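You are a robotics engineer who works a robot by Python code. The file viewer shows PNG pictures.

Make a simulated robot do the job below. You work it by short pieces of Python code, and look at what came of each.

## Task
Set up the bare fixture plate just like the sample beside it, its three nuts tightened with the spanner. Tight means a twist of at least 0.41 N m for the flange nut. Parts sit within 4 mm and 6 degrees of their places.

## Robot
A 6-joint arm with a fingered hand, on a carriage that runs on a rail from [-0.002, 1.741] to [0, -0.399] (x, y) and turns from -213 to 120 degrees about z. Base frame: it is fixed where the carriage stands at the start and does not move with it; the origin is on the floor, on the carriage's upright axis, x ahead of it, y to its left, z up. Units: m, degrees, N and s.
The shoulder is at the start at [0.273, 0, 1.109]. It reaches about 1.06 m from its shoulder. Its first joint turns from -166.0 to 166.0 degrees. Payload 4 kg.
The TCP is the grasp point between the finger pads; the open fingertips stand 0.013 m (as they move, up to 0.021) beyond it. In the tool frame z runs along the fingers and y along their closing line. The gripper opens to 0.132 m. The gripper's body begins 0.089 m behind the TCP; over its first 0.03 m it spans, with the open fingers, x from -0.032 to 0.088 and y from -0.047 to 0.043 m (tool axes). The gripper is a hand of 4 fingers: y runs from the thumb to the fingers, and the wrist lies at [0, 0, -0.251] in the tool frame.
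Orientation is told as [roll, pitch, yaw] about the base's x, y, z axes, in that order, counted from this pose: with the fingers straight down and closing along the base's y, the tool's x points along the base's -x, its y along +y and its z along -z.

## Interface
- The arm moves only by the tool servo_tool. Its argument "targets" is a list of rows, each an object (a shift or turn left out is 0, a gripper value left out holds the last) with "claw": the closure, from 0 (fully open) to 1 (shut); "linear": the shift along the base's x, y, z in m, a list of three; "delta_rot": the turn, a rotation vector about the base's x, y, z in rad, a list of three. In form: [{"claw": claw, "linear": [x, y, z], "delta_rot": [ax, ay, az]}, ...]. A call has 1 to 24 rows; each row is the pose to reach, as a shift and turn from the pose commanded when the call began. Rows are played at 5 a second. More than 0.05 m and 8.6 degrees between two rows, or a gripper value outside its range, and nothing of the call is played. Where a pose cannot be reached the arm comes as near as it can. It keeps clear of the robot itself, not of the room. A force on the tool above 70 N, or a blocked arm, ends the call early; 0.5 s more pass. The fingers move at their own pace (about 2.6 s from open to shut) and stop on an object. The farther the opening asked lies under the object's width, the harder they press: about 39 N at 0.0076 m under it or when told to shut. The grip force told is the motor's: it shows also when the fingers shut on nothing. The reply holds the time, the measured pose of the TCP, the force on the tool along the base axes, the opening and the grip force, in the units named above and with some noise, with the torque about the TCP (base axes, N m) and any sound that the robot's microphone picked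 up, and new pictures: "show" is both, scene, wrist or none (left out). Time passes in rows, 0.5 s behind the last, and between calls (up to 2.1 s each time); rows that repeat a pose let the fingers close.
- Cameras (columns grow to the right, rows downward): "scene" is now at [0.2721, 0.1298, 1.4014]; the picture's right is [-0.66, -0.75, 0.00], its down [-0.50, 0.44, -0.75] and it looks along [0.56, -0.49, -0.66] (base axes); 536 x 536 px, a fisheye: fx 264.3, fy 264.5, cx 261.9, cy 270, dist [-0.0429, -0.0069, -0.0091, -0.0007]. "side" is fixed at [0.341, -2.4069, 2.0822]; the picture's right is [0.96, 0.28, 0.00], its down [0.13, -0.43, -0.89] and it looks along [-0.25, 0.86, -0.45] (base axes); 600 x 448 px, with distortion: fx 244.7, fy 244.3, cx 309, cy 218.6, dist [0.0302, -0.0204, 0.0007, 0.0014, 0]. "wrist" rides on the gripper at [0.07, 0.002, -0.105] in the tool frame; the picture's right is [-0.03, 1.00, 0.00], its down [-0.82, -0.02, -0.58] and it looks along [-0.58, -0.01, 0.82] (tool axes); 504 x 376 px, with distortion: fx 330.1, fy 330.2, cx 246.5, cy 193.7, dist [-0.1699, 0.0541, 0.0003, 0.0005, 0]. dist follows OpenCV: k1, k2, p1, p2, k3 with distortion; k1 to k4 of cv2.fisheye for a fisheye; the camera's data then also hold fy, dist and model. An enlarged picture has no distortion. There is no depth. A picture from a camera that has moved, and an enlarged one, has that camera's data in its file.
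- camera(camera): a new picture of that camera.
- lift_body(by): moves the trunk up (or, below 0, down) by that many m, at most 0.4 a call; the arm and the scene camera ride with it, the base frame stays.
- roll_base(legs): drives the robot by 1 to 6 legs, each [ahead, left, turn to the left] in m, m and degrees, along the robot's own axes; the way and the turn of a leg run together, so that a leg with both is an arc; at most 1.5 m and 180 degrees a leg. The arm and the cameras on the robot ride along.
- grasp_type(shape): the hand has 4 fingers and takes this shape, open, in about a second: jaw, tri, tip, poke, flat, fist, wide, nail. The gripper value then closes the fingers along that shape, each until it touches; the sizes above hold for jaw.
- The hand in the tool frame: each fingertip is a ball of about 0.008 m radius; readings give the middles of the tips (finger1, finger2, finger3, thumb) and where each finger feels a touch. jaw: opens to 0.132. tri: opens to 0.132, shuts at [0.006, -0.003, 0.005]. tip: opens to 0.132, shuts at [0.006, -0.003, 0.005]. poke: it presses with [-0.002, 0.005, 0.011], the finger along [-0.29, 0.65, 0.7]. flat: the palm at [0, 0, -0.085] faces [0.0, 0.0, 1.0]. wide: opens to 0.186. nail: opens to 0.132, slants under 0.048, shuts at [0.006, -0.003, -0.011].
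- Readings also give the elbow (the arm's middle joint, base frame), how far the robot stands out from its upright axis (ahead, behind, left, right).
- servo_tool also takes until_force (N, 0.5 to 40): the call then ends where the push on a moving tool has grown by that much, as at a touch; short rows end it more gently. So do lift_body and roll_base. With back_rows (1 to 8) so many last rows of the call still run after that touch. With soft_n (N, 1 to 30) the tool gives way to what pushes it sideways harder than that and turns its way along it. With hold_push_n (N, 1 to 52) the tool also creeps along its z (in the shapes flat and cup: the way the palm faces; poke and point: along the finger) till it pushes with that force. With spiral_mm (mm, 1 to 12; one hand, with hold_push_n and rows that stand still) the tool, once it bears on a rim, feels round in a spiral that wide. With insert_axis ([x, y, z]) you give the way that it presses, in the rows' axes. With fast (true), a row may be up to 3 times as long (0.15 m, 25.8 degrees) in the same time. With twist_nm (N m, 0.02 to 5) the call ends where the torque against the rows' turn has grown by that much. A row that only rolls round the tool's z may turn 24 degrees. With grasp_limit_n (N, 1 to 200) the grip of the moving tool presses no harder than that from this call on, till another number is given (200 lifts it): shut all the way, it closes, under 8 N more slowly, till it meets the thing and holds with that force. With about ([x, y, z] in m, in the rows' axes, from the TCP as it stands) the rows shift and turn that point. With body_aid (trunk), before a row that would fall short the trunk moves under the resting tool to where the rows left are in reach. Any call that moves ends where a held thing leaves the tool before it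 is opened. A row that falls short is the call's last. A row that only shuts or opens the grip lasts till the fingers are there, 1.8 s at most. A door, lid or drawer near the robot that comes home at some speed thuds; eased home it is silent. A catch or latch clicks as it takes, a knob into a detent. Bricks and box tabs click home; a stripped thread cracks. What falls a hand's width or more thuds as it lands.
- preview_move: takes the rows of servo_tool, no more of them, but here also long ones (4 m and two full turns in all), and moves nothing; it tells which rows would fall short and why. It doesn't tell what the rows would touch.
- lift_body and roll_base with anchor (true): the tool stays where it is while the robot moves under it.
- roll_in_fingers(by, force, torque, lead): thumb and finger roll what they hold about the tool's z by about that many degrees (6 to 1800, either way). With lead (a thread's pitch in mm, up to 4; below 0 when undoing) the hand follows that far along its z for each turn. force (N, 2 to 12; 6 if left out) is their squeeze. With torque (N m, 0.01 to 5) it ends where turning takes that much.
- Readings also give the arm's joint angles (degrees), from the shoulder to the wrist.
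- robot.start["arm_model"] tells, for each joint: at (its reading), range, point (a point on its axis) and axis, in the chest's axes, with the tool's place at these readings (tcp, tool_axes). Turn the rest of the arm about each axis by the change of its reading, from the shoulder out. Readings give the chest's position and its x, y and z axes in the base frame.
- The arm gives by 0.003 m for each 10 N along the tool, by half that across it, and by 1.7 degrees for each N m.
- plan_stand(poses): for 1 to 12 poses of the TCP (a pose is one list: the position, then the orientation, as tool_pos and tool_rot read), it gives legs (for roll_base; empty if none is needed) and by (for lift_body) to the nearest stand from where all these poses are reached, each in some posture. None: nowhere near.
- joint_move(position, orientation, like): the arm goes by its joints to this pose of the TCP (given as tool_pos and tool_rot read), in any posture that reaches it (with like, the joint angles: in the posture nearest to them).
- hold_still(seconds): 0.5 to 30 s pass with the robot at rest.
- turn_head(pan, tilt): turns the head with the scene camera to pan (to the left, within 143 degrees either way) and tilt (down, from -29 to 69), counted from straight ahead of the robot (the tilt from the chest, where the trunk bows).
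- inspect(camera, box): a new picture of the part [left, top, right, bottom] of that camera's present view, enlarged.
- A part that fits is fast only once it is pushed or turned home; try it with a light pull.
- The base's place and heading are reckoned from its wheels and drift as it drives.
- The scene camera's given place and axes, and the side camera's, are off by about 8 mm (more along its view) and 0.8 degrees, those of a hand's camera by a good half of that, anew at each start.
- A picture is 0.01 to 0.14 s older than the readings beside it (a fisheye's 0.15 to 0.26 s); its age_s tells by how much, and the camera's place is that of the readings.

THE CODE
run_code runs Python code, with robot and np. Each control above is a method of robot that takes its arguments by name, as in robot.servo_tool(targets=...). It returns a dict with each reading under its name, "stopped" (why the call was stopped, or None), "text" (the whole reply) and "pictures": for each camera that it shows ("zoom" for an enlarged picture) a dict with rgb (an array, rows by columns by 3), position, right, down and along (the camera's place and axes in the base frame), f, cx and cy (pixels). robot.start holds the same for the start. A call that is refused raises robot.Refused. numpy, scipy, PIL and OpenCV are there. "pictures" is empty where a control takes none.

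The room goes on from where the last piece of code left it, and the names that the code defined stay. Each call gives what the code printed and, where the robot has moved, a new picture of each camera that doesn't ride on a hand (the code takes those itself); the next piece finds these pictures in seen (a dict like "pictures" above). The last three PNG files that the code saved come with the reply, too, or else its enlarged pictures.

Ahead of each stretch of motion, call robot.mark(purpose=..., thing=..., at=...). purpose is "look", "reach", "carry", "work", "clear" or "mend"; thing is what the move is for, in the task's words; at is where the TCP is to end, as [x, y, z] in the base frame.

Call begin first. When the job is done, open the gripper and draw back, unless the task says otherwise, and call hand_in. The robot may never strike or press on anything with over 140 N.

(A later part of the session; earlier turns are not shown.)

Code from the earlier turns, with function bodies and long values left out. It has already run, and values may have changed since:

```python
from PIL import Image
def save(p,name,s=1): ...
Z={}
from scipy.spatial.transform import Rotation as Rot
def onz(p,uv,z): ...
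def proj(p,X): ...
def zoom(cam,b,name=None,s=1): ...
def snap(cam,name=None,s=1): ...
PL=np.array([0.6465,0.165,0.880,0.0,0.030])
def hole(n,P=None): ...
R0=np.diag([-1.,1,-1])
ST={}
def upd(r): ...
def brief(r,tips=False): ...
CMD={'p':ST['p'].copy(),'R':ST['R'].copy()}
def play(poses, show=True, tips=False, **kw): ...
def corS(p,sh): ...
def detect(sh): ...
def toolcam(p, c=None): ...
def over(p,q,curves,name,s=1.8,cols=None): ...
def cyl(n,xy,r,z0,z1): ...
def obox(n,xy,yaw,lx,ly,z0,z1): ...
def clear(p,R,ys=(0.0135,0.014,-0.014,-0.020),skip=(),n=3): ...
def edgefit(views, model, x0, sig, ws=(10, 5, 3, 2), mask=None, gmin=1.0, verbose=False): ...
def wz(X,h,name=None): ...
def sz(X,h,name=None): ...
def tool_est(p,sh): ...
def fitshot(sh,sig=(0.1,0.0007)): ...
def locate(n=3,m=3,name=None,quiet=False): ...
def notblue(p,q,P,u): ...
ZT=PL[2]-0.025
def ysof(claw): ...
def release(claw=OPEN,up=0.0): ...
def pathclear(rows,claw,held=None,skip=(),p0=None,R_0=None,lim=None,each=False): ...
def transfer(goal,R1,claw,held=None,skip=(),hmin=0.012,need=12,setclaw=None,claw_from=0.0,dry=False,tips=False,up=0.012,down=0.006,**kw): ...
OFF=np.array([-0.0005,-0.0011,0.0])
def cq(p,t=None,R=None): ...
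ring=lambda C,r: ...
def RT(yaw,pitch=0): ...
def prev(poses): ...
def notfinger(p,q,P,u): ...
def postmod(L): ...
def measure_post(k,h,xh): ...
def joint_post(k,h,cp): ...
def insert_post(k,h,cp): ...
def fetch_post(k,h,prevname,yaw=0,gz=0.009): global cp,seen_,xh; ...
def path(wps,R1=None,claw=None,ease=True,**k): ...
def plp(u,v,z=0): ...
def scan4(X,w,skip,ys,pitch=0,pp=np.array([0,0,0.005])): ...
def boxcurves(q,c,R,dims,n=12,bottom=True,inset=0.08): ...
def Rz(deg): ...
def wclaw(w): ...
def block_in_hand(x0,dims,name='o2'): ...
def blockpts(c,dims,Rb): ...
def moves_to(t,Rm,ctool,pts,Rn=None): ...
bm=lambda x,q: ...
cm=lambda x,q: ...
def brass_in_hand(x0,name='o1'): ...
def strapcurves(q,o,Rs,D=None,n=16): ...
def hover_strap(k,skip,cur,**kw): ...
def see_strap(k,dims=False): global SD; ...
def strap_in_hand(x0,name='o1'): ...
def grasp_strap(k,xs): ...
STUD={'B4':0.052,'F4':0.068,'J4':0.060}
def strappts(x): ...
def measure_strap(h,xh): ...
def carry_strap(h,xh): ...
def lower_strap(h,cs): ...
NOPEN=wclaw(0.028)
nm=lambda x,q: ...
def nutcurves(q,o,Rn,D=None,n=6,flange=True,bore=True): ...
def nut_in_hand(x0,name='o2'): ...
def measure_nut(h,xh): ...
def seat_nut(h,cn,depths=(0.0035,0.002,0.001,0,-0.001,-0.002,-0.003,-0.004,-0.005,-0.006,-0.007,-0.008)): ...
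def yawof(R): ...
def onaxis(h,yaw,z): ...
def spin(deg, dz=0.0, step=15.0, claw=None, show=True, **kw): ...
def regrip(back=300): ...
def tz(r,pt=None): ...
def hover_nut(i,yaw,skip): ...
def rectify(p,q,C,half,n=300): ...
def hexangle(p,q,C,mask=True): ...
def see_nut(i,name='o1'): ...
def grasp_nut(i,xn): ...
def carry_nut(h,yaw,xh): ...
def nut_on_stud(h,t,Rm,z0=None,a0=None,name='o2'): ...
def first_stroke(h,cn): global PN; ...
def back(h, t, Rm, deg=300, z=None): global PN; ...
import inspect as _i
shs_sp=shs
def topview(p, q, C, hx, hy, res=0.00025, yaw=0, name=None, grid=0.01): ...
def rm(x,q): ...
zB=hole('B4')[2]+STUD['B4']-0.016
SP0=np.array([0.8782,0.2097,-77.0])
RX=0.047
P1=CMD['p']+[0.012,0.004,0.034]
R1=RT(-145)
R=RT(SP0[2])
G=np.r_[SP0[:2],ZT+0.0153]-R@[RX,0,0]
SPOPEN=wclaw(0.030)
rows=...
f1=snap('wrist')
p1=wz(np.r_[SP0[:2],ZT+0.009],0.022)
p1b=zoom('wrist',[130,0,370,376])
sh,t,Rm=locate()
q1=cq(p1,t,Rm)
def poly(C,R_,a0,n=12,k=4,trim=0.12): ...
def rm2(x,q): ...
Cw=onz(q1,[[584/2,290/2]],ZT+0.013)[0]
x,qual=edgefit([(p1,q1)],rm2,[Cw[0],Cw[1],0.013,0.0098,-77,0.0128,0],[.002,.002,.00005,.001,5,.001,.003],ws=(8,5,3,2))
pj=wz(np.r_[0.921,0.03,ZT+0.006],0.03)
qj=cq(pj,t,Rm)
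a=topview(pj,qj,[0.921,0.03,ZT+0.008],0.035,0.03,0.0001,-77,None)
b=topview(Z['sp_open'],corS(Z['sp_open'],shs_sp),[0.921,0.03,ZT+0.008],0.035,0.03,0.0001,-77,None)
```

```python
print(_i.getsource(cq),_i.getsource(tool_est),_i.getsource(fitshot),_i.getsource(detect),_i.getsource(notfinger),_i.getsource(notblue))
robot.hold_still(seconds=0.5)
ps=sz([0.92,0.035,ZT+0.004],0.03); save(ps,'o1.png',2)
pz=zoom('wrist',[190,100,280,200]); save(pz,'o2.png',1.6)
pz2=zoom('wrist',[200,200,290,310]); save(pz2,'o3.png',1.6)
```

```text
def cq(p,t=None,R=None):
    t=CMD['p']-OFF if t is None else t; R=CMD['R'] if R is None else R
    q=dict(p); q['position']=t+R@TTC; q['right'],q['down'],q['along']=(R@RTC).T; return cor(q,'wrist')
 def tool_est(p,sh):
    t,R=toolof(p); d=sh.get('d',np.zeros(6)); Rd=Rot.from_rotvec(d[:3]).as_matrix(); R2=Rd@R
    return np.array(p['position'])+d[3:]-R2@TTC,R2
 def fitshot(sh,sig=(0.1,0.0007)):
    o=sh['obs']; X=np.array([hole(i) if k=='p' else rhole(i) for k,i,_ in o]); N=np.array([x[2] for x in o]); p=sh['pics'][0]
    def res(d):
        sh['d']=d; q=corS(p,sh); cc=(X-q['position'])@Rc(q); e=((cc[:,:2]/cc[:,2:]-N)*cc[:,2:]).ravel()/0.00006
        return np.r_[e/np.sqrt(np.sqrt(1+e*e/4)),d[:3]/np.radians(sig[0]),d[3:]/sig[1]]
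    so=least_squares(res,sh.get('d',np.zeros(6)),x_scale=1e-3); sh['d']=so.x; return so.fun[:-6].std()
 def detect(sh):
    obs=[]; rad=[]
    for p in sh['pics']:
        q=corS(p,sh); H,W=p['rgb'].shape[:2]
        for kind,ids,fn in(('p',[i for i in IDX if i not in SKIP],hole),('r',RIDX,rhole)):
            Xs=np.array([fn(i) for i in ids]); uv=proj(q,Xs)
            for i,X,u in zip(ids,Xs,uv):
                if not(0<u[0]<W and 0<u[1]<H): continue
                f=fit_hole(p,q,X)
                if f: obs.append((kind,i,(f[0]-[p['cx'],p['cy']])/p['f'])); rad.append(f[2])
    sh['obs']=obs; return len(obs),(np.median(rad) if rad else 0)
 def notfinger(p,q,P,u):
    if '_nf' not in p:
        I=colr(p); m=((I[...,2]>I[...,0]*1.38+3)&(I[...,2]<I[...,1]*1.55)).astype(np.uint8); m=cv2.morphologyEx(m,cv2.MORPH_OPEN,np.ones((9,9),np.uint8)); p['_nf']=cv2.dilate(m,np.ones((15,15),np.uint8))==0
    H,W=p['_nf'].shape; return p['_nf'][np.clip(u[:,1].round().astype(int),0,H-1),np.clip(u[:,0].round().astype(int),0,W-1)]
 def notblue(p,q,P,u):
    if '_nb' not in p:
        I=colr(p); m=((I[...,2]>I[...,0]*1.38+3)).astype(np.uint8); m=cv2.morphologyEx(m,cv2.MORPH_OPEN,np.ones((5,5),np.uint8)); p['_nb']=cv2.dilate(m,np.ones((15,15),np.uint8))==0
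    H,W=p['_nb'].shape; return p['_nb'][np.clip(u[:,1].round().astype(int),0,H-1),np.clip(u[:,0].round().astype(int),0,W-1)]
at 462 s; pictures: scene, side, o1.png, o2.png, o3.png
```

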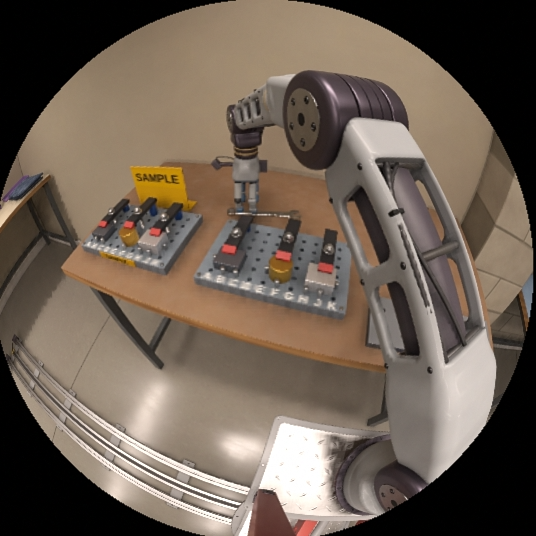

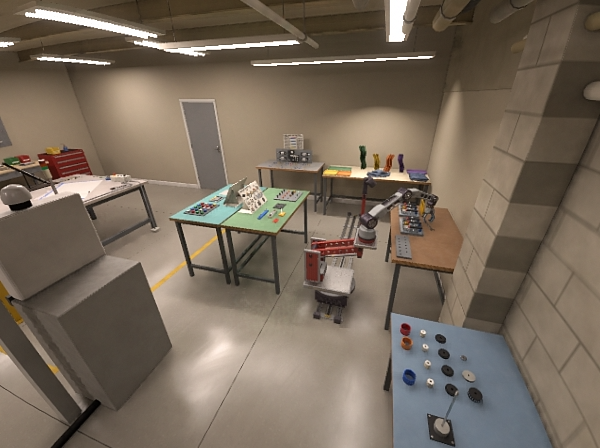

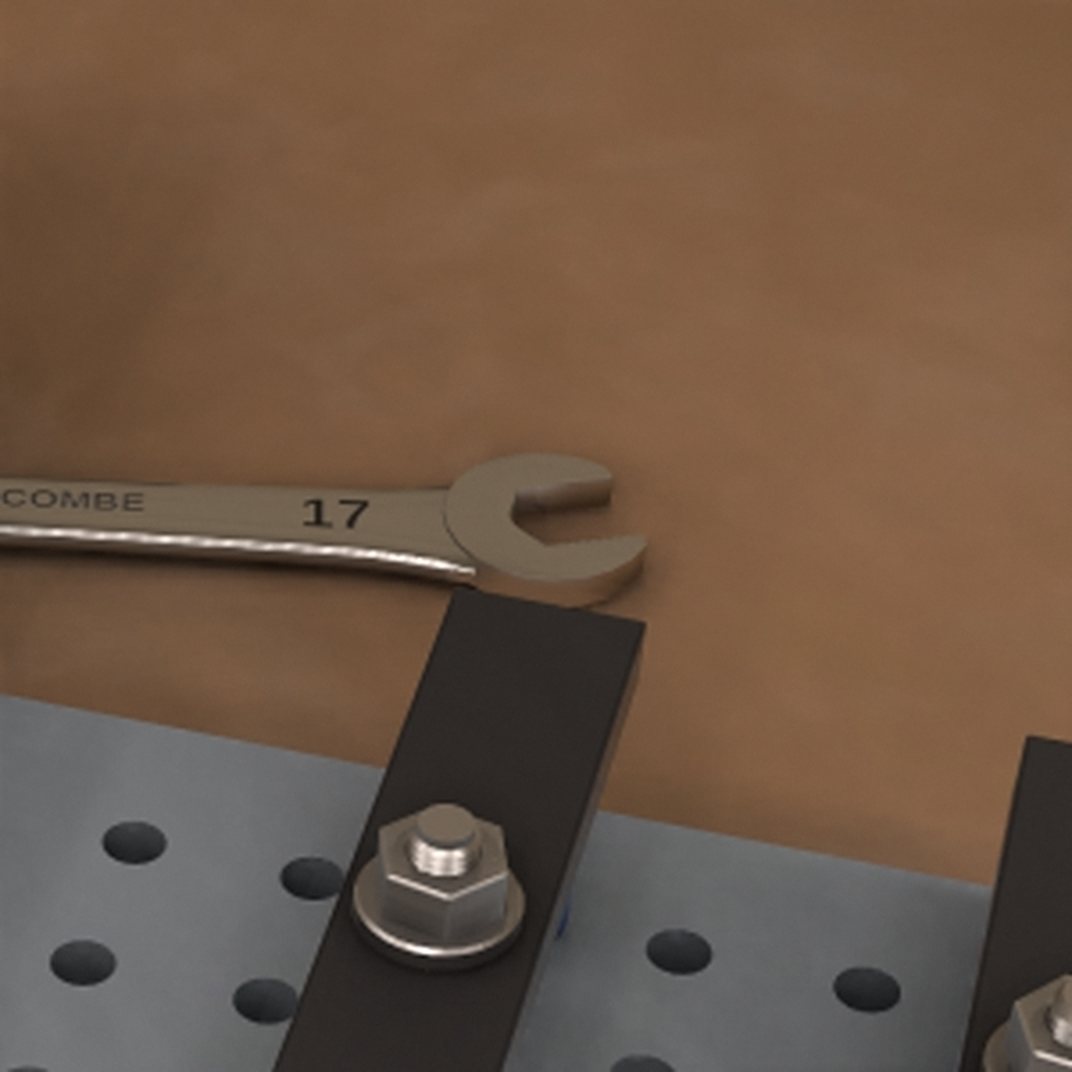

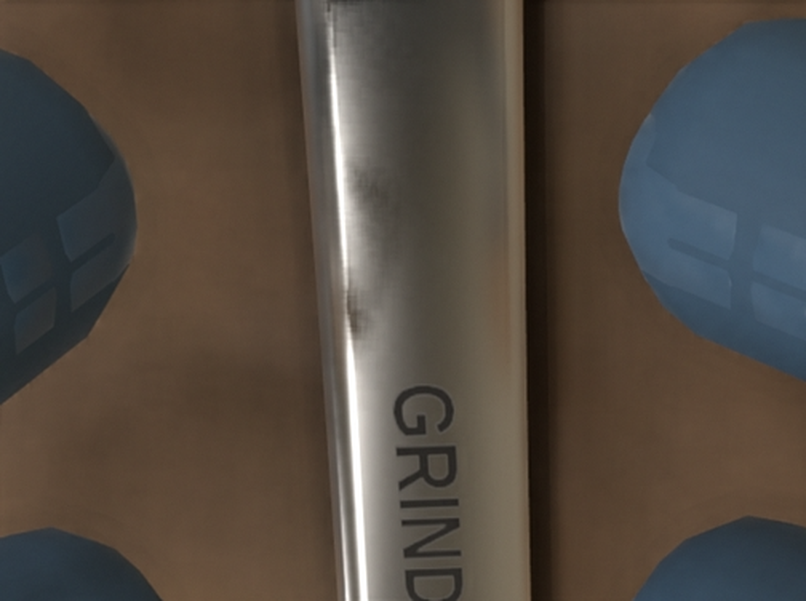

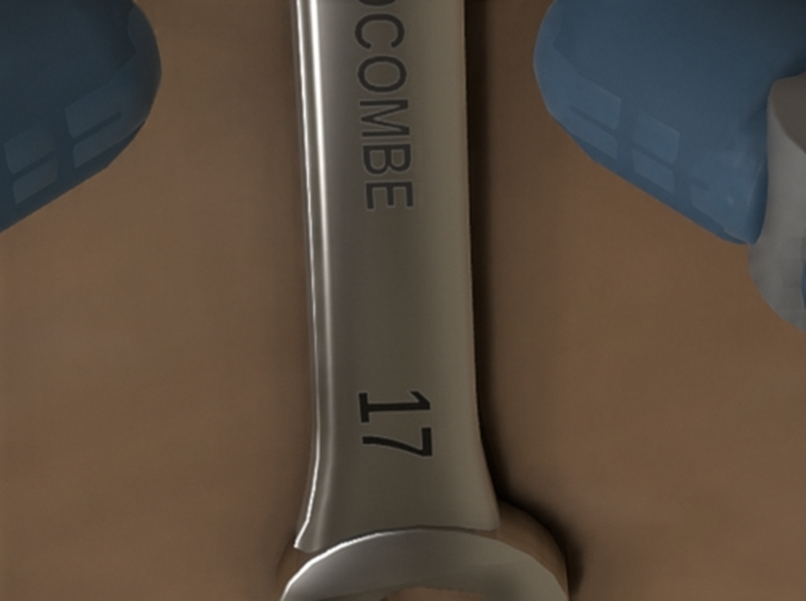

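```python
def seg(a,b,k=6,t0=0.08,t1=0.92): a,b=np.array(a,float),np.array(b,float); return np.array([a*(1-s)+b*s for s in np.linspace(t0,t1,k)])
# jaw frame: origin = disc centre on the top face, x out of the jaw
def jaw_local(D,walls=()):
    Rh,g,xv,xa,hh=D[:5]; xt=np.sqrt(Rh**2-(g/2)**2); a0=np.arcsin(g/2/Rh)+0.16
    th=np.linspace(a0,2*np.pi-a0,41); arc=np.c_[Rh*np.cos(th),Rh*np.sin(th),0*th]
    cs=[arc]+[seg([xv,s*g/2,0],[xt,s*g/2,0],9) for s in(1,-1)]+[seg([xv,s*g/2,0],[xa,0,0],5,0.1,0.75) for s in(1,-1)]
    for s in walls: cs.append(seg([0.004,s*g/2,-hh],[xt,s*g/2,-hh],5,0,0.9))
    return cs
def place(cs,C,R): return [np.array(C)+c@R.T for c in cs]
t1,R1_=CMD['p']-OFF,CMD['R'].copy()
pp=wz(plp(0.172,-0.02,0) if False else np.array([0.812,0.185,PL[2]]),0.028)
qsj=corS(Z['sp_open'],shs_sp); qsr=corS(Z['sp_ring'],shs_sp)
views=[(pj,cq(pj,t1,R1_)),(p1,cq(p1,t1,R1_)),(pp,cq(pp,t1,R1_)),(Z['sp_open'],qsj),(Z['sp_ring'],qsr)]
for k,(p,q) in zip(('wj','wr','wp','sj','sr'),views): q['k']=k
cam0=views[0][1]['position']
def big(x,q):
    C=np.r_[x[0],x[1],ZT+x[2]]; Rs=Rz(x[3]); Cr=C+Rs@[-x[4],0,0]; Cr[2]=ZT+x[5]; k=q['k']; D=x[6:11]
    if k[1]=='j': cs=place(jaw_local(D,(-1,) if k=='wj' else (1,)),C,Rz(x[3]+x[11]))
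    elif k=='wr': cs=poly(Cr,x[12],x[3])+[poly(Cr-[0,0,x[14]],x[12],x[3])[i] for i in(-2,-1,0,1)]+[ring(Cr,x[13])]
    elif k=='sr': cs=poly(Cr,x[12],x[3])+[ring(Cr,x[13])]
    else:
        c=np.r_[hole('A6')[:2]+[0.03,0.03],PL[2]]; cs=[ring(hole('A6'),0.005),seg(c,c-[0.03,0,0],8),seg(c,c-[0,0.035,0],8)]
    if k[0]=='w':
        Rd=Rot.from_rotvec(np.radians(x[18:21])).as_matrix(); cs=[(c-cam0-x[15:18])@Rd+cam0 for c in cs]
    return cs
x0=np.r_[0.9225,0.036,0.008,-76,0.18,0.011,0.0188,0.0175,-0.0032,-0.0075,0.0075,15,0.0098,0.0132,0.0105,0,0,0,0,0,0]
sig=np.r_[.003,.003,.002,2,.004,.002,.001,.001,.001,.001,.002,2,.0005,.0005,.002,.0015,.0015,.001,.25,.25,.25]
# rough start from the wrist picture
Cj=onz(views[0][1],[[300,165]],ZT+0.008)[0]; Cr=onz(views[1][1],[[292,145]],ZT+0.011)[0]; print(Cj,Cr)
x0[:2]=Cj[:2]; x0[3]=np.degrees(np.arctan2(*(Cj-Cr)[[1,0]])); x0[4]=np.linalg.norm((Cj-Cr)[:2])
x,qual=edgefit(views,big,x0,sig,ws=(16,10,6,4,2)); XB=x
print('C',x[:2],'ztop',x[2]*1e3,'head',x[3],'L',x[4],'ring top',x[5]*1e3,'D',x[6:11]*1e3,'ja',x[11],'ring',x[12:15]*1e3,'cam',x[15:18]*1e3,x[18:],qual)
ims=[over(p,q,big(x,q),None,1.2) for p,q in views]
Image.fromarray(np.hstack(ims[:3])).save('o1.png'); Image.fromarray(np.hstack([over(p,q,big(x,q),None,3)[600:1100,500:1200] for p,q in views[3:]])).save('o2.png')
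```

```text
[0.9235 0.0319 0.8671] [0.8785 0.2116 0.8701]
C [0.924  0.0329] ztop 7.2707946897398505 head -76.09410857917933 L 0.1831361306993107 ring top 11.560306035756787 D [19.2223 17.624  -3.0925 -7.9509  6.3717] ja 14.924608898883125 ring [ 9.722  13.6773 10.026 ] cam [ 0.7497 -0.3802 -1.7529] [-0.1883 -0.3339 -0.1906] (0.82, 342)
at 462 s; pictures: o1.png, o2.png
```

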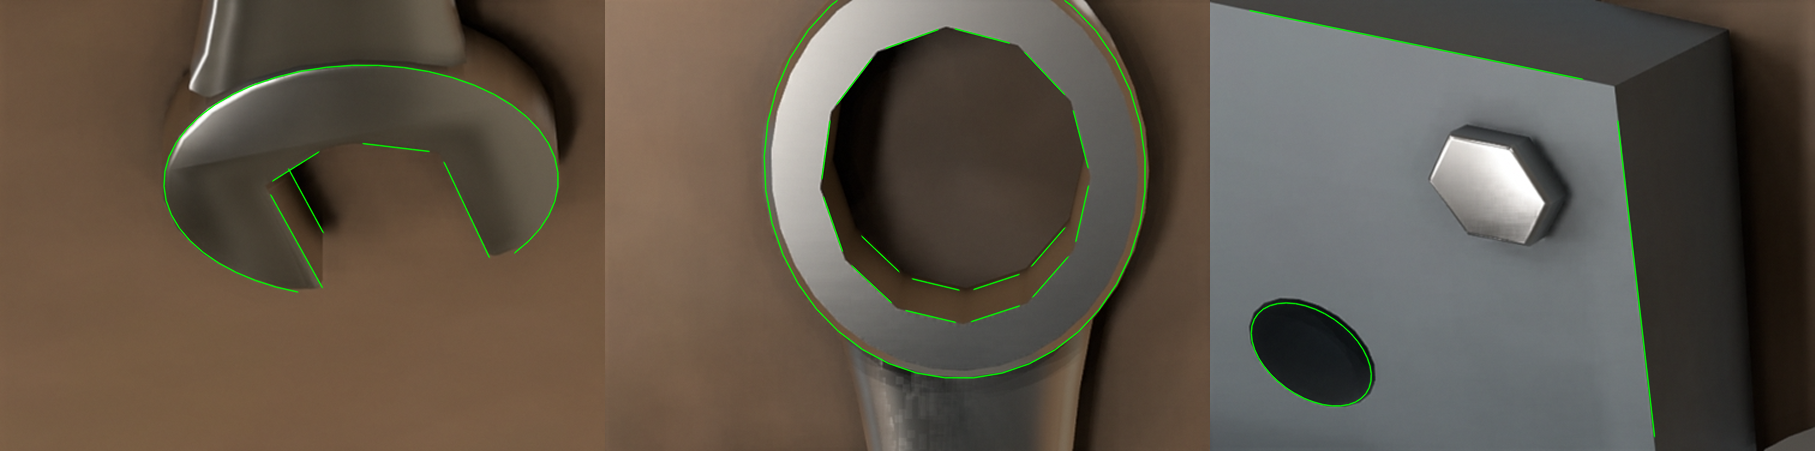

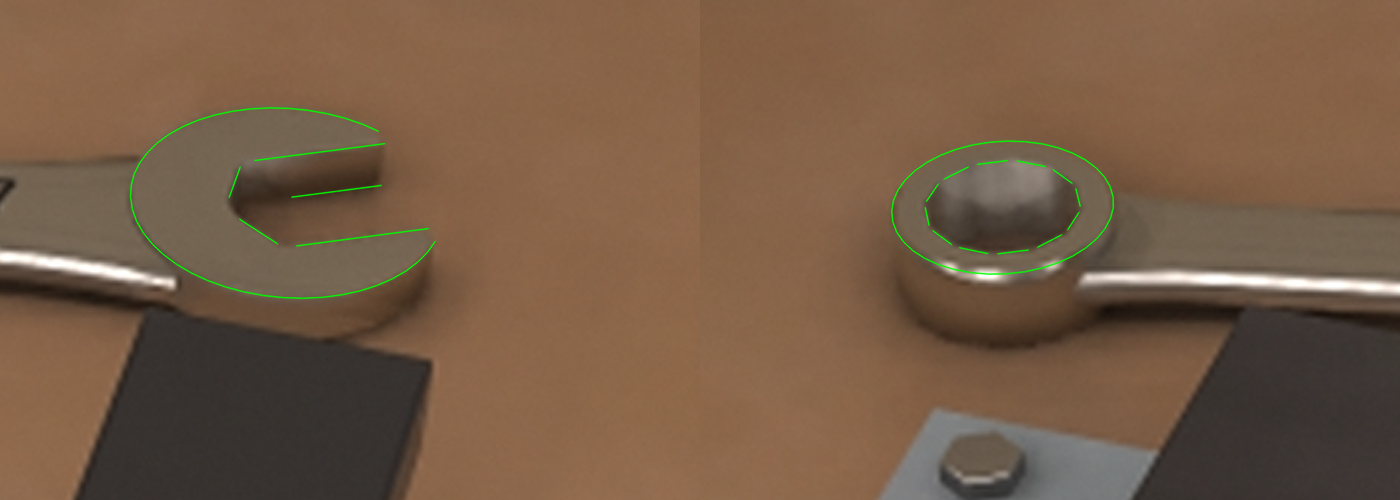

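```python
SPD=XB[6:11].copy(); SPC=np.r_[XB[:2],ZT+XB[2]]; SPH=XB[3]; SPL=XB[4]
Rd=Rot.from_rotvec(np.radians(XB[18:21])).as_matrix(); Rtrue=Rd@R1_; ttrue=cam0+XB[15:18]+Rd@(t1-cam0); offs=CMD['p']-ttrue
print('true tool',ttrue,Rot.from_matrix(Rtrue@R0.T).as_euler('xyz',degrees=True),'cmd-true',offs*1e3)
JX=0.080
Rg=RT(SPH-(yawof(Rtrue)-yawof(R1_))); G=SPC-JX*np.array([np.cos(np.radians(SPH)),np.sin(np.radians(SPH)),0]); G[2]=ZT+0.0153; print(G)
robot.mark(purpose='reach',thing='spanner',at=list(G))
rows=path([np.r_[(G+offs)[:2],CMD['p'][2]-0.002],G+offs+[0,0,0.004]],Rg,vmax=0.016,blend=0.016,acc=0.005,rspan=(0,0.6),v1=0.002)
print(sorted((v,k) for k,v in pathclear(rows,SPOPEN,skip=('spanner',)).items())[:3])
play(rows,tips=True)
pj2=zoom('wrist',[200,215,290,285]); pw2=zoom('wrist',[130,0,370,376]); save(pj2,'o1.png',1.6); save(pw2,'o2.png',2)
```

```text
true tool [0.8899 0.1631 0.8989] [  0.2835  -0.2581 -77.1913] cmd-true [-1.6198 -0.345   1.4619]
[0.9048 0.1105 0.8744]
[(7.8, 'table'), (26.9, 'plate'), (29.0, 'strapB4')]
t 463.4 pos [0.9045, 0.1127, 0.8779] rot [0.4, 0.2, -75.9] F [-0.2, -0.8, -0.2] T [-0.02, 0.03, -0.01] w 0.0299 gf 0.0 stop None
   tips [[0.018, 0.023, 0.006], [-0.0183, 0.0233, 0.0044], [-0.0186, -0.0234, 0.0056], [0.0185, -0.0222, 0.0055]] joints [-32.3, 51.6, 0.0, 64.8, 0.1, 63.3, 18.0] 
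   joints allow a turn about the tool's z of: [150.0, -190.0]
at 463 s; pictures: scene, side, o1.png, o2.png
```

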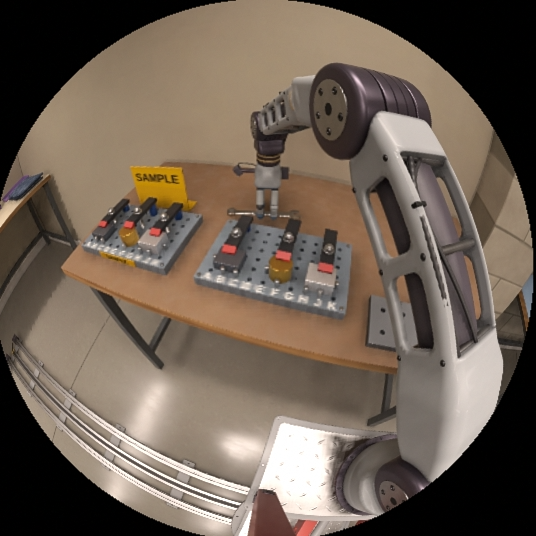

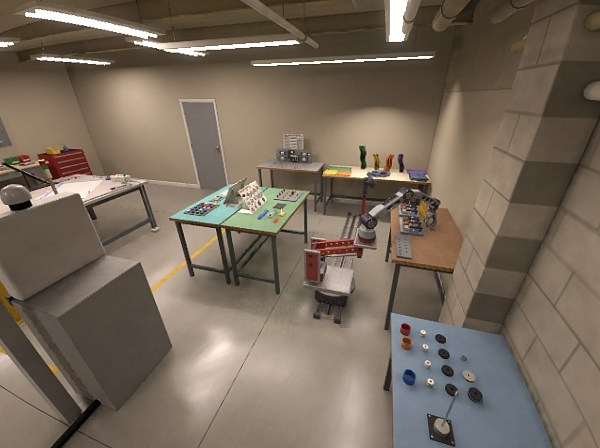

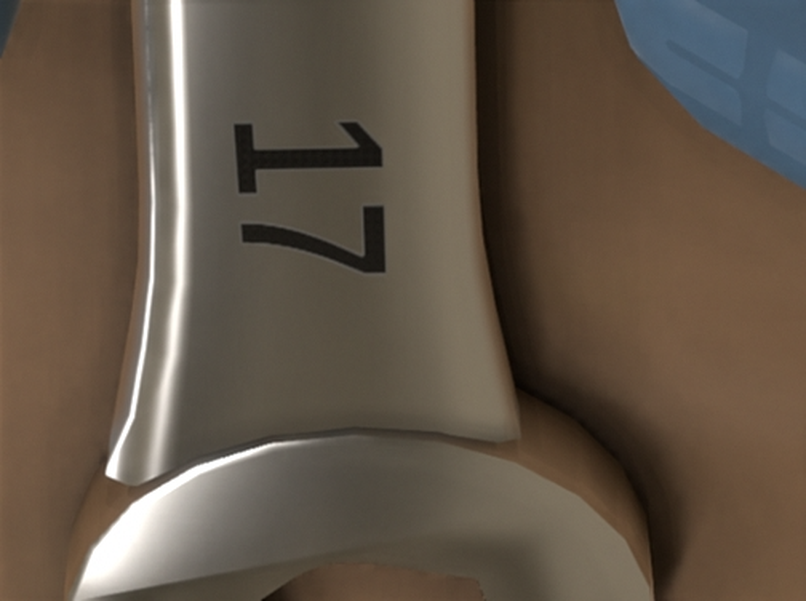

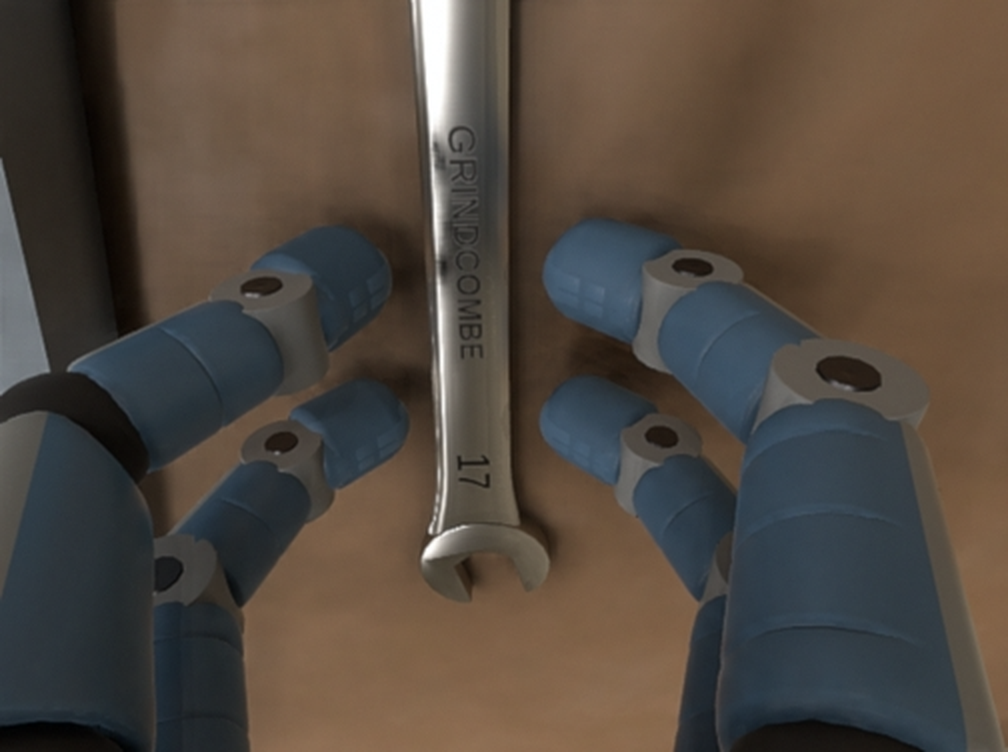

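```python
P0=CMD['p'].copy(); Rk=CMD['R'].copy()
r=play([(P0-[0,0,d],Rk,None) for d in(0.0015,0.003,0.004,0.005,0.006,0.007,0.008,0.009)],until_force=4,tips=True)
print(P0, CMD['p'])
```

```text
t 465.5 pos [0.9054, 0.1105, 0.8739] rot [0.2, 0.3, -75.8] F [-0.4, 0.4, 1.4] T [-0.01, 0.01, -0.02] w 0.03 gf 0.0 stop stopped in row 8: the force on the tool changed by as much as was asked; the commanded pose now lies on the row's line, as far along as the tool got
   tips [[0.018, 0.023, 0.006], [-0.0183, 0.0233, 0.0044], [-0.0186, -0.0234, 0.0056], [0.0185, -0.0222, 0.0055]] joints [-32.3, 51.9, 0.0, 64.9, 0.1, 62.8, 18.1] 
   touch: [-, -, [-0.0205, -0.0221, 0.0143], -] 
   joints allow a turn about the tool's z of: [150.0, -190.0] 
   stopped in row 8: the force on the tool changed by as much as was asked; the commanded pose now lies on the row's line, as far along as the tool got
[0.9031 0.1102 0.8798] [0.9054 0.1105 0.8739]
at 465 s; pictures: scene, side
```

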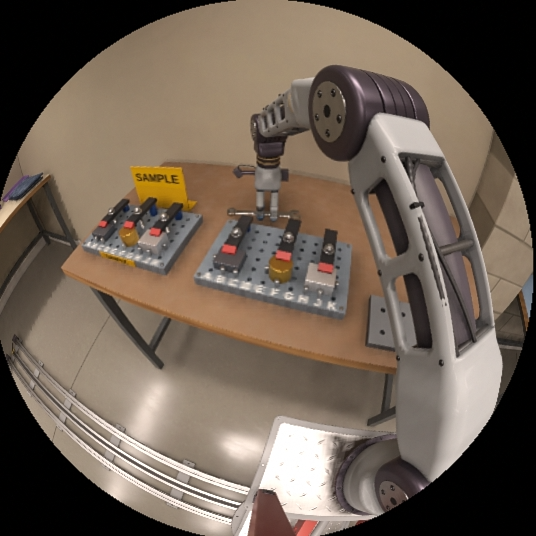

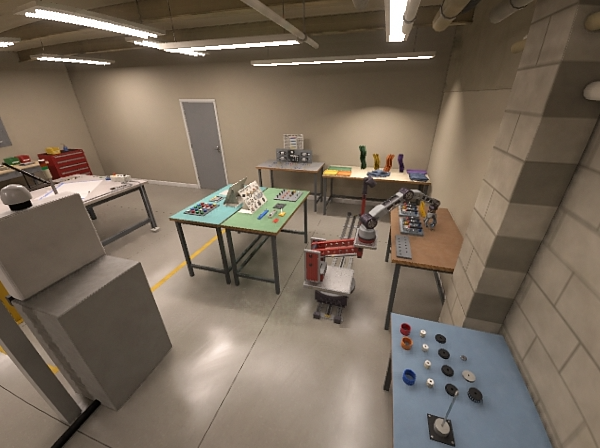

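```python
CMD['p']=np.r_[P0[:2],P0[2]-0.0048]; CMD['R']=Rk.copy()
def jaw_in_hand(x0,name='o1',sig=(.002,.001,.001,2,2,2),ws=(12,6,4,2),walls=(-1,)):
    # x: disc centre (top face) in the tool frame, then a rotation vector in degrees
    f=snap('wrist'); qf=toolcam(f); u=proj(qf,x0[:3])[0]
    p=zoom('wrist',[u[0]-44,u[1]-33,u[0]+44,u[1]+33]); q=toolcam(p)
    p2=zoom('wrist',[130,0,370,376]); q2=toolcam(p2); q['k']=0; q2['k']=1
    def m(x,q):
        Rs=sprot(x)
        if q['k']==0: return place(jaw_local(SPD,walls),x[:3],Rs@Rz(15))
        return place([np.array([[-d,s*hw(d),-0.0032] for d in np.linspace(0.035,0.135,21)]) for s in(1,-1)],x[:3],Rs)
    x,qual=edgefit([(p,q),(p2,q2)],m,x0,sig,ws=ws,mask=notfinger)
    print('jaw in hand',(x[:3]*1e3).round(2),x[3:].round(2),qual)
    if name: Image.fromarray(np.hstack([over(p,q,m(x,q),None,1.6),over(p2,q2,m(x,q2),None,1.6)])).save(name+'.png')
    return x,qual
def sprot(x): return Rot.from_rotvec(np.radians(x[3:6])).as_matrix()@np.diag([-1.,1,-1])
# handle half width from the picture over the table
q2=toolcam(pw2); im=topview(pw2,q2,[0,0,0.0145],0.09,0.02,0.0002,0,'o2')
P1=CMD['p']-[0,0,0.0018]
r=play([(P1,Rk,None),(P1,Rk,1.0),(P1,Rk,1.0),(P1,Rk,1.0)],grasp_limit_n=24,tips=True)
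pw3=zoom('wrist',[130,0,370,376]); save(pw3,'o1.png',2)
```

```text
t 466.9 pos [0.9055, 0.1106, 0.874] rot [0.3, 0.2, -75.7] F [-1.1, -0.4, 3.5] T [0.05, 0.06, 0.01] w 0.0121 gf 4.5 stop None
   tips [[0.018, 0.0139, 0.0045], [-0.0174, 0.0142, 0.005], [-0.0179, -0.0151, 0.0048], [0.0185, -0.0146, 0.0057]] joints [-32.3, 51.9, 0.0, 64.9, 0.1, 62.7, 18.1] 
   mean force: [-0.55, -0.01, 4.6] 
   touch: [[0.0187, 0.0091, 0.0074], [-0.0178, 0.0092, 0.0096], [-0.0192, -0.01, 0.0093], [0.0184, -0.0104, 0.01]] 
   joints allow a turn about the tool's z of: [150.0, -190.0]
at 467 s; pictures: scene, side, o2.png, o1.png
```

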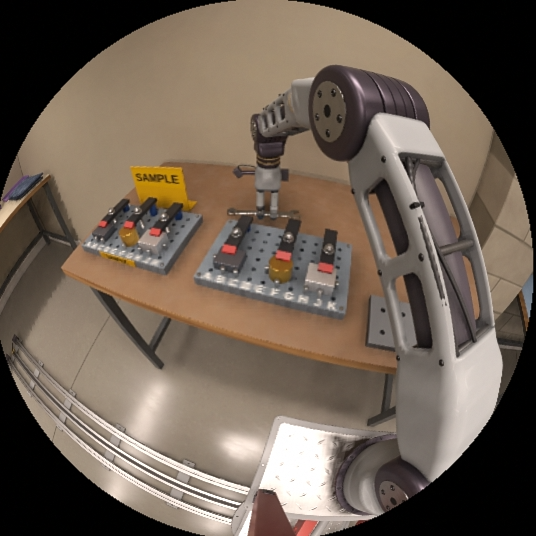

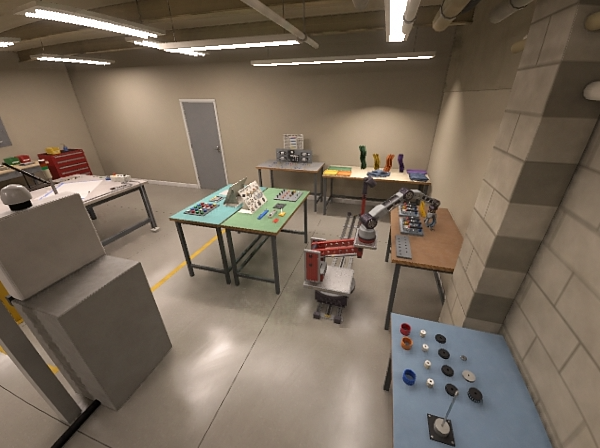

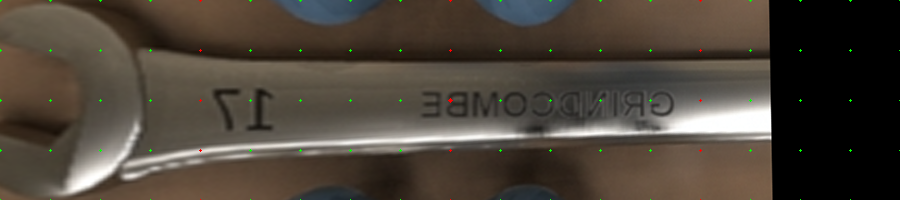

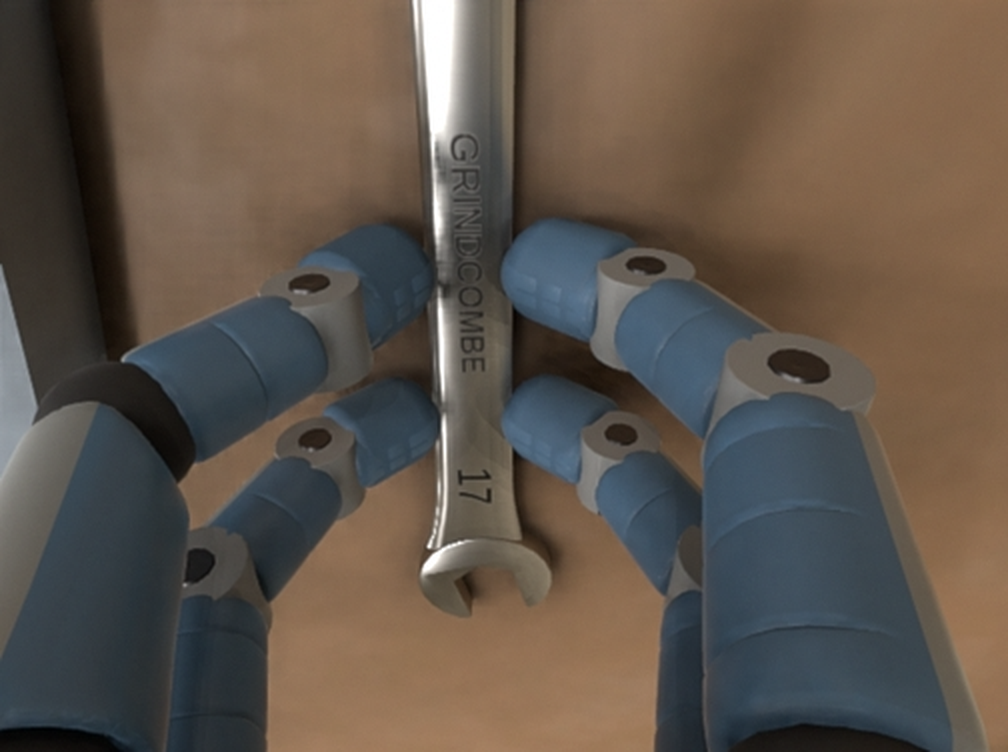

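```python
brief(upd(robot.hold_still(seconds=0.8)),True)
hw=lambda d: np.interp(d,[0.018,0.03,0.04,0.06,0.08,0.10,0.135],[0.0125,0.0108,0.0100,0.0093,0.0086,0.0082,0.0079])
xj,qual=jaw_in_hand(np.array([-0.080,0,0.0075,0,0,0]))
```

```text
t 467.7 pos [0.9055, 0.1106, 0.8743] rot [0.3, 0.2, -75.6] F [-0.4, 0.1, 5.5] T [-0.06, 0.0, 0.02] w 0.0121 gf 4.4 stop None
   tips [[0.0183, 0.0132, 0.0047], [-0.0178, 0.0127, 0.005], [-0.0176, -0.0143, 0.0053], [0.0185, -0.0146, 0.0057]] joints [-32.3, 51.9, 0.0, 65.0, 0.1, 62.7, 18.0] 
   mean force: [-0.45, -0.04, 4.94] 
   touch: [[0.0192, 0.0092, 0.0086], [-0.0181, 0.009, 0.0087], [-0.019, -0.0095, 0.0086], [0.0175, -0.0092, 0.009]]
jaw in hand [-80.     0.13   8.08] [0.57 0.15 0.51] (0.81, 89)
at 468 s; pictures: scene, side, o1.png
```

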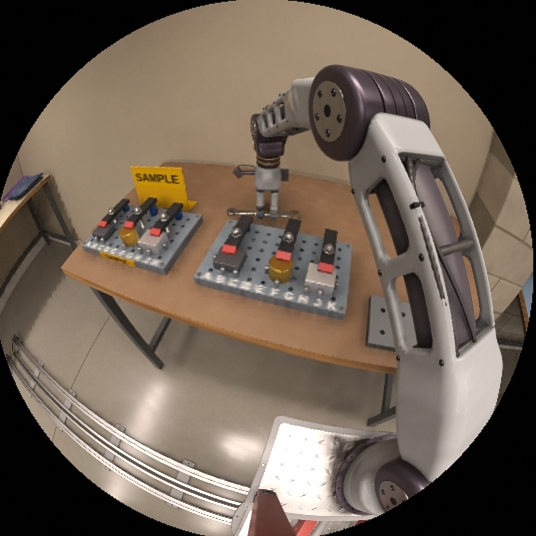

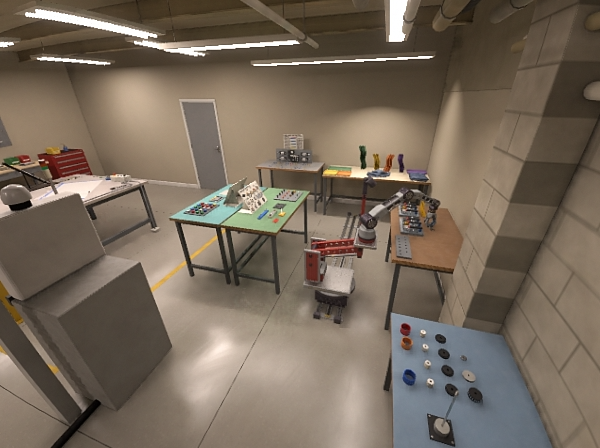

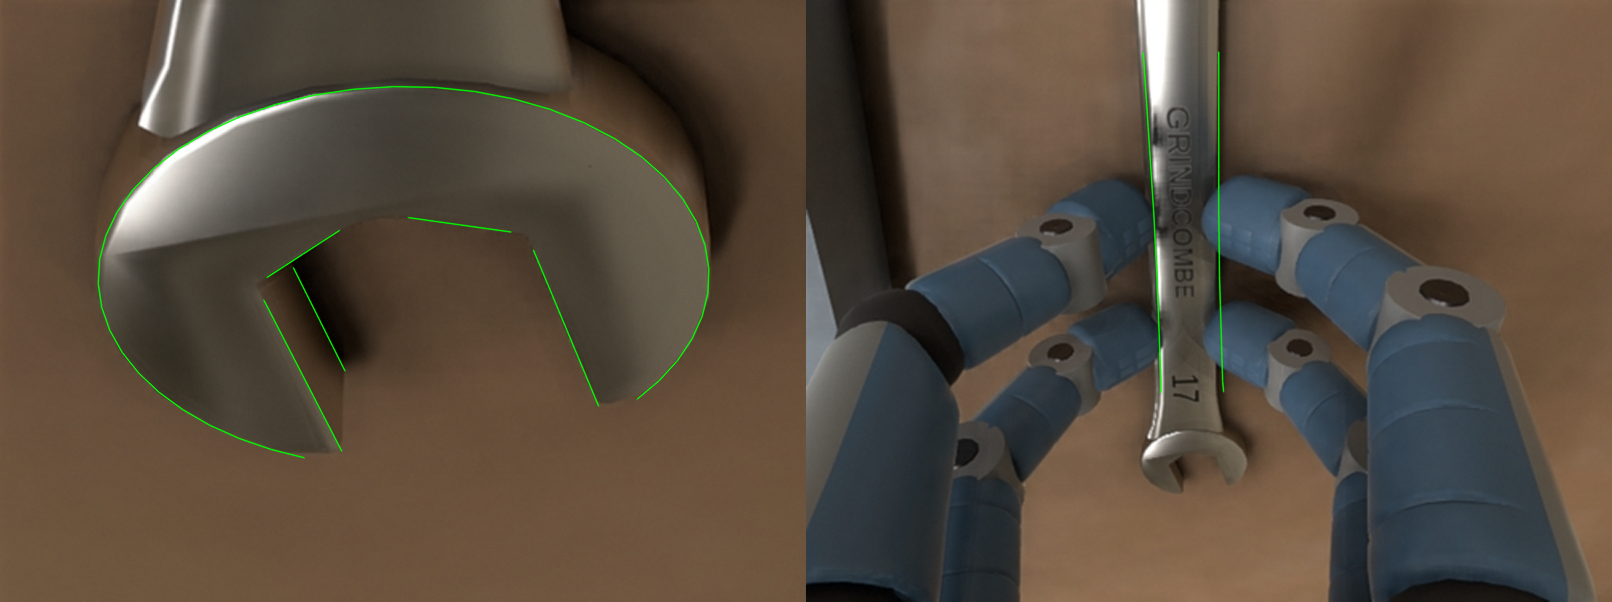

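```python
robot.mark(purpose='mend',thing='spanner',at=list(G))
P0=CMD['p'].copy()
rows=[(P0+[0,0,0.0015],Rk,SPOPEN),(P0+[0,0,0.004],Rk,SPOPEN),(P0+[0,0,0.014],Rk,SPOPEN),(P0+[0,0,0.028],Rk,SPOPEN),(P0+[0,0,0.038],Rk,SPOPEN),(P0+[0,0,0.040],Rk,SPOPEN)]
print(clear(P0+[0,0,0.040-0.008],Rk,ysof(0)))
play(rows,tips=True)
brief(upd(robot.grasp_type(shape='nail')),True)
NO=wclaw(0.029)
rows=[(P0+[0,0,d],Rk,NO) for d in(0.040,0.040,0.039,0.037,0.034,0.030,0.026,0.022,0.018,0.015,0.013,0.012)]
play(rows,tips=True,until_force=4)
pw3=zoom('wrist',[130,60,370,330]); save(pw3,'o1.png',2)
robot.hold_still(seconds=0.5); ps=sz(G+[0,0,0.01],0.035); save(ps,'o2.png',1.8)
```

```text
[(8.3, 'plate'), (11.0, 'strapB4'), (19.5, 'postshort')]
t 469.1 pos [0.9052, 0.111, 0.9138] rot [0.3, 0.2, -75.7] F [-1.0, -0.6, 0.1] T [0.02, -0.01, -0.02] w 0.0289 gf 0.1 stop None
   tips [[0.0182, 0.0229, 0.0047], [-0.0181, 0.0227, 0.0051], [-0.0175, -0.0233, 0.0049], [0.0183, -0.0236, 0.0067]] joints [-32.3, 49.8, 0.0, 63.1, 0.1, 66.7, 18.0] 
   joints allow a turn about the tool's z of: [150.0, -190.0]
t 470.0 pos [0.9052, 0.111, 0.9134] rot [0.3, 0.2, -75.7] F [0.0, 0.3, -0.4] T [-0.02, 0.0, 0.0] w 0.1232 gf 0.0 stop None
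   tips [[0.0182, 0.0737, 0.0046], [-0.0172, 0.0727, 0.0059], [-0.0177, -0.0732, 0.0065], [0.018, -0.0729, 0.006]] joints [-32.3, 49.8, 0.0, 63.1, 0.1, 66.7, 18.0]
t 474.8 pos [0.9054, 0.1126, 0.8854] rot [0.3, 0.2, -75.9] F [-0.3, -1.0, -0.5] T [0.01, 0.02, -0.01] w 0.0301 gf 0.0 stop None
   tips [[0.0184, 0.023, -0.0116], [-0.0176, 0.0221, -0.0101], [-0.0181, -0.0232, -0.011], [0.018, -0.0229, -0.0109]] joints [-32.3, 51.3, 0.0, 64.6, 0.1, 63.8, 18.0] 
   joints allow a turn about the tool's z of: [150.0, -190.0]
at 475 s; pictures: scene, side, o1.png, o2.png
```

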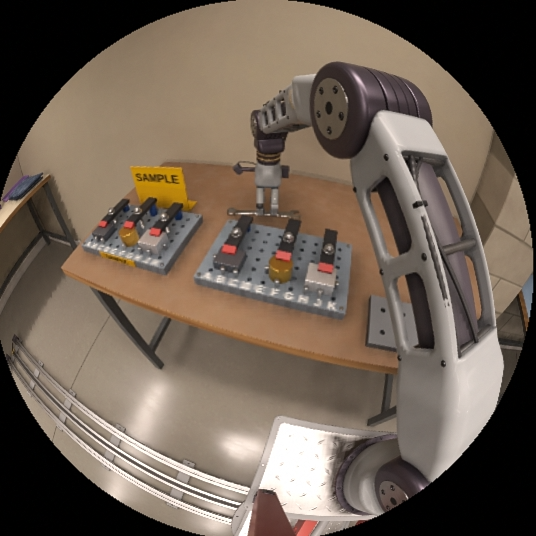

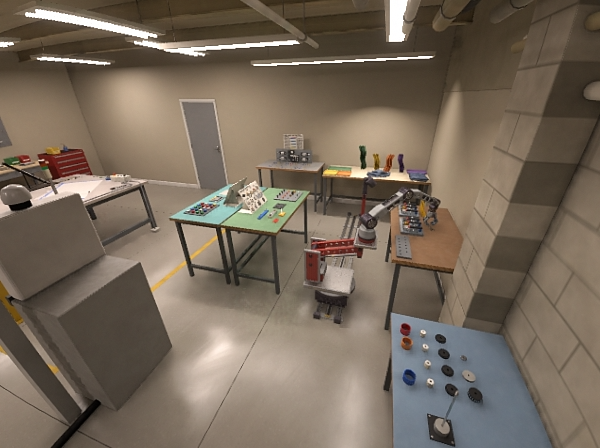

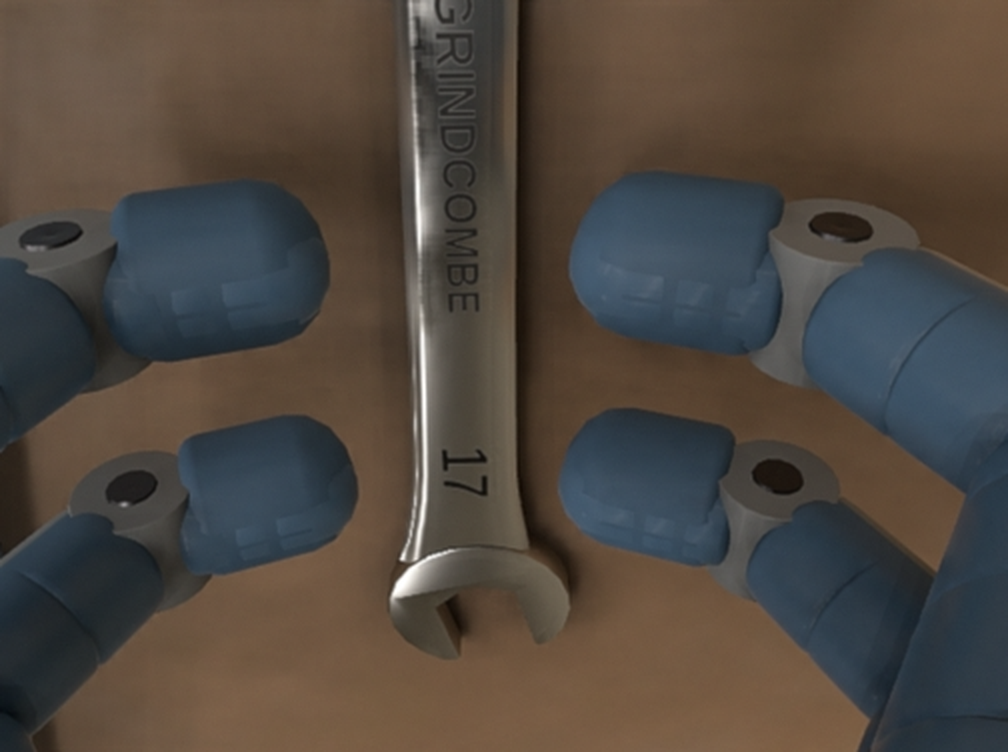

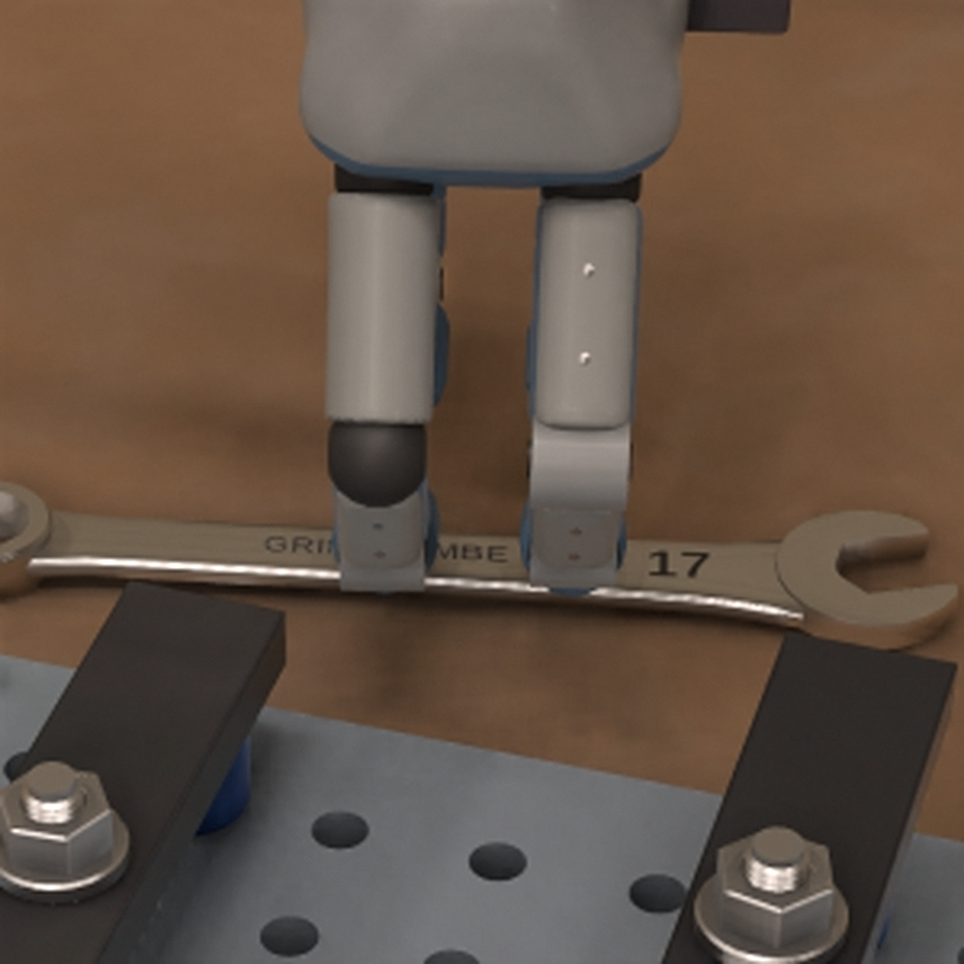

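```python
robot.mark(purpose='reach',thing='spanner',at=list(np.r_[G[:2],ZT]))
P0=CMD['p'].copy()
r=play([(P0-[0,0,d],Rk,None) for d in(0.004,0.009,0.014,0.0185,0.0215,0.0235,0.025,0.0265,0.028,0.0295,0.031,0.0325,0.034)],until_force=3,tips=True)
print(P0, CMD['p'])
pw3=zoom('wrist',[130,60,370,330]); save(pw3,'o1.png',2)
```

```text
t 478.0 pos [0.9058, 0.1117, 0.8584] rot [0.4, 0.2, -75.8] F [0.2, 0.3, 1.2] T [-0.03, -0.05, -0.01] w 0.0301 gf 0.1 stop stopped in row 11: the force on the tool changed by as much as was asked; the commanded pose now lies on the row's line, as far along as the tool got
   tips [[0.0184, 0.023, -0.0116], [-0.0185, 0.0211, -0.0109], [-0.0181, -0.0232, -0.011], [0.018, -0.0229, -0.0109]] joints [-32.3, 53.0, 0.0, 65.6, 0.1, 61.1, 18.0] 
   touch: [-, [-0.0205, 0.0181, -0.0017], -, -] 
   joints allow a turn about the tool's z of: [150.0, -190.0] 
   stopped in row 11: the force on the tool changed by as much as was asked; the commanded pose now lies on the row's line, as far along as the tool got
[0.9031 0.1102 0.8852] [0.9058 0.1117 0.8584]
at 478 s; pictures: scene, side, o1.png
```

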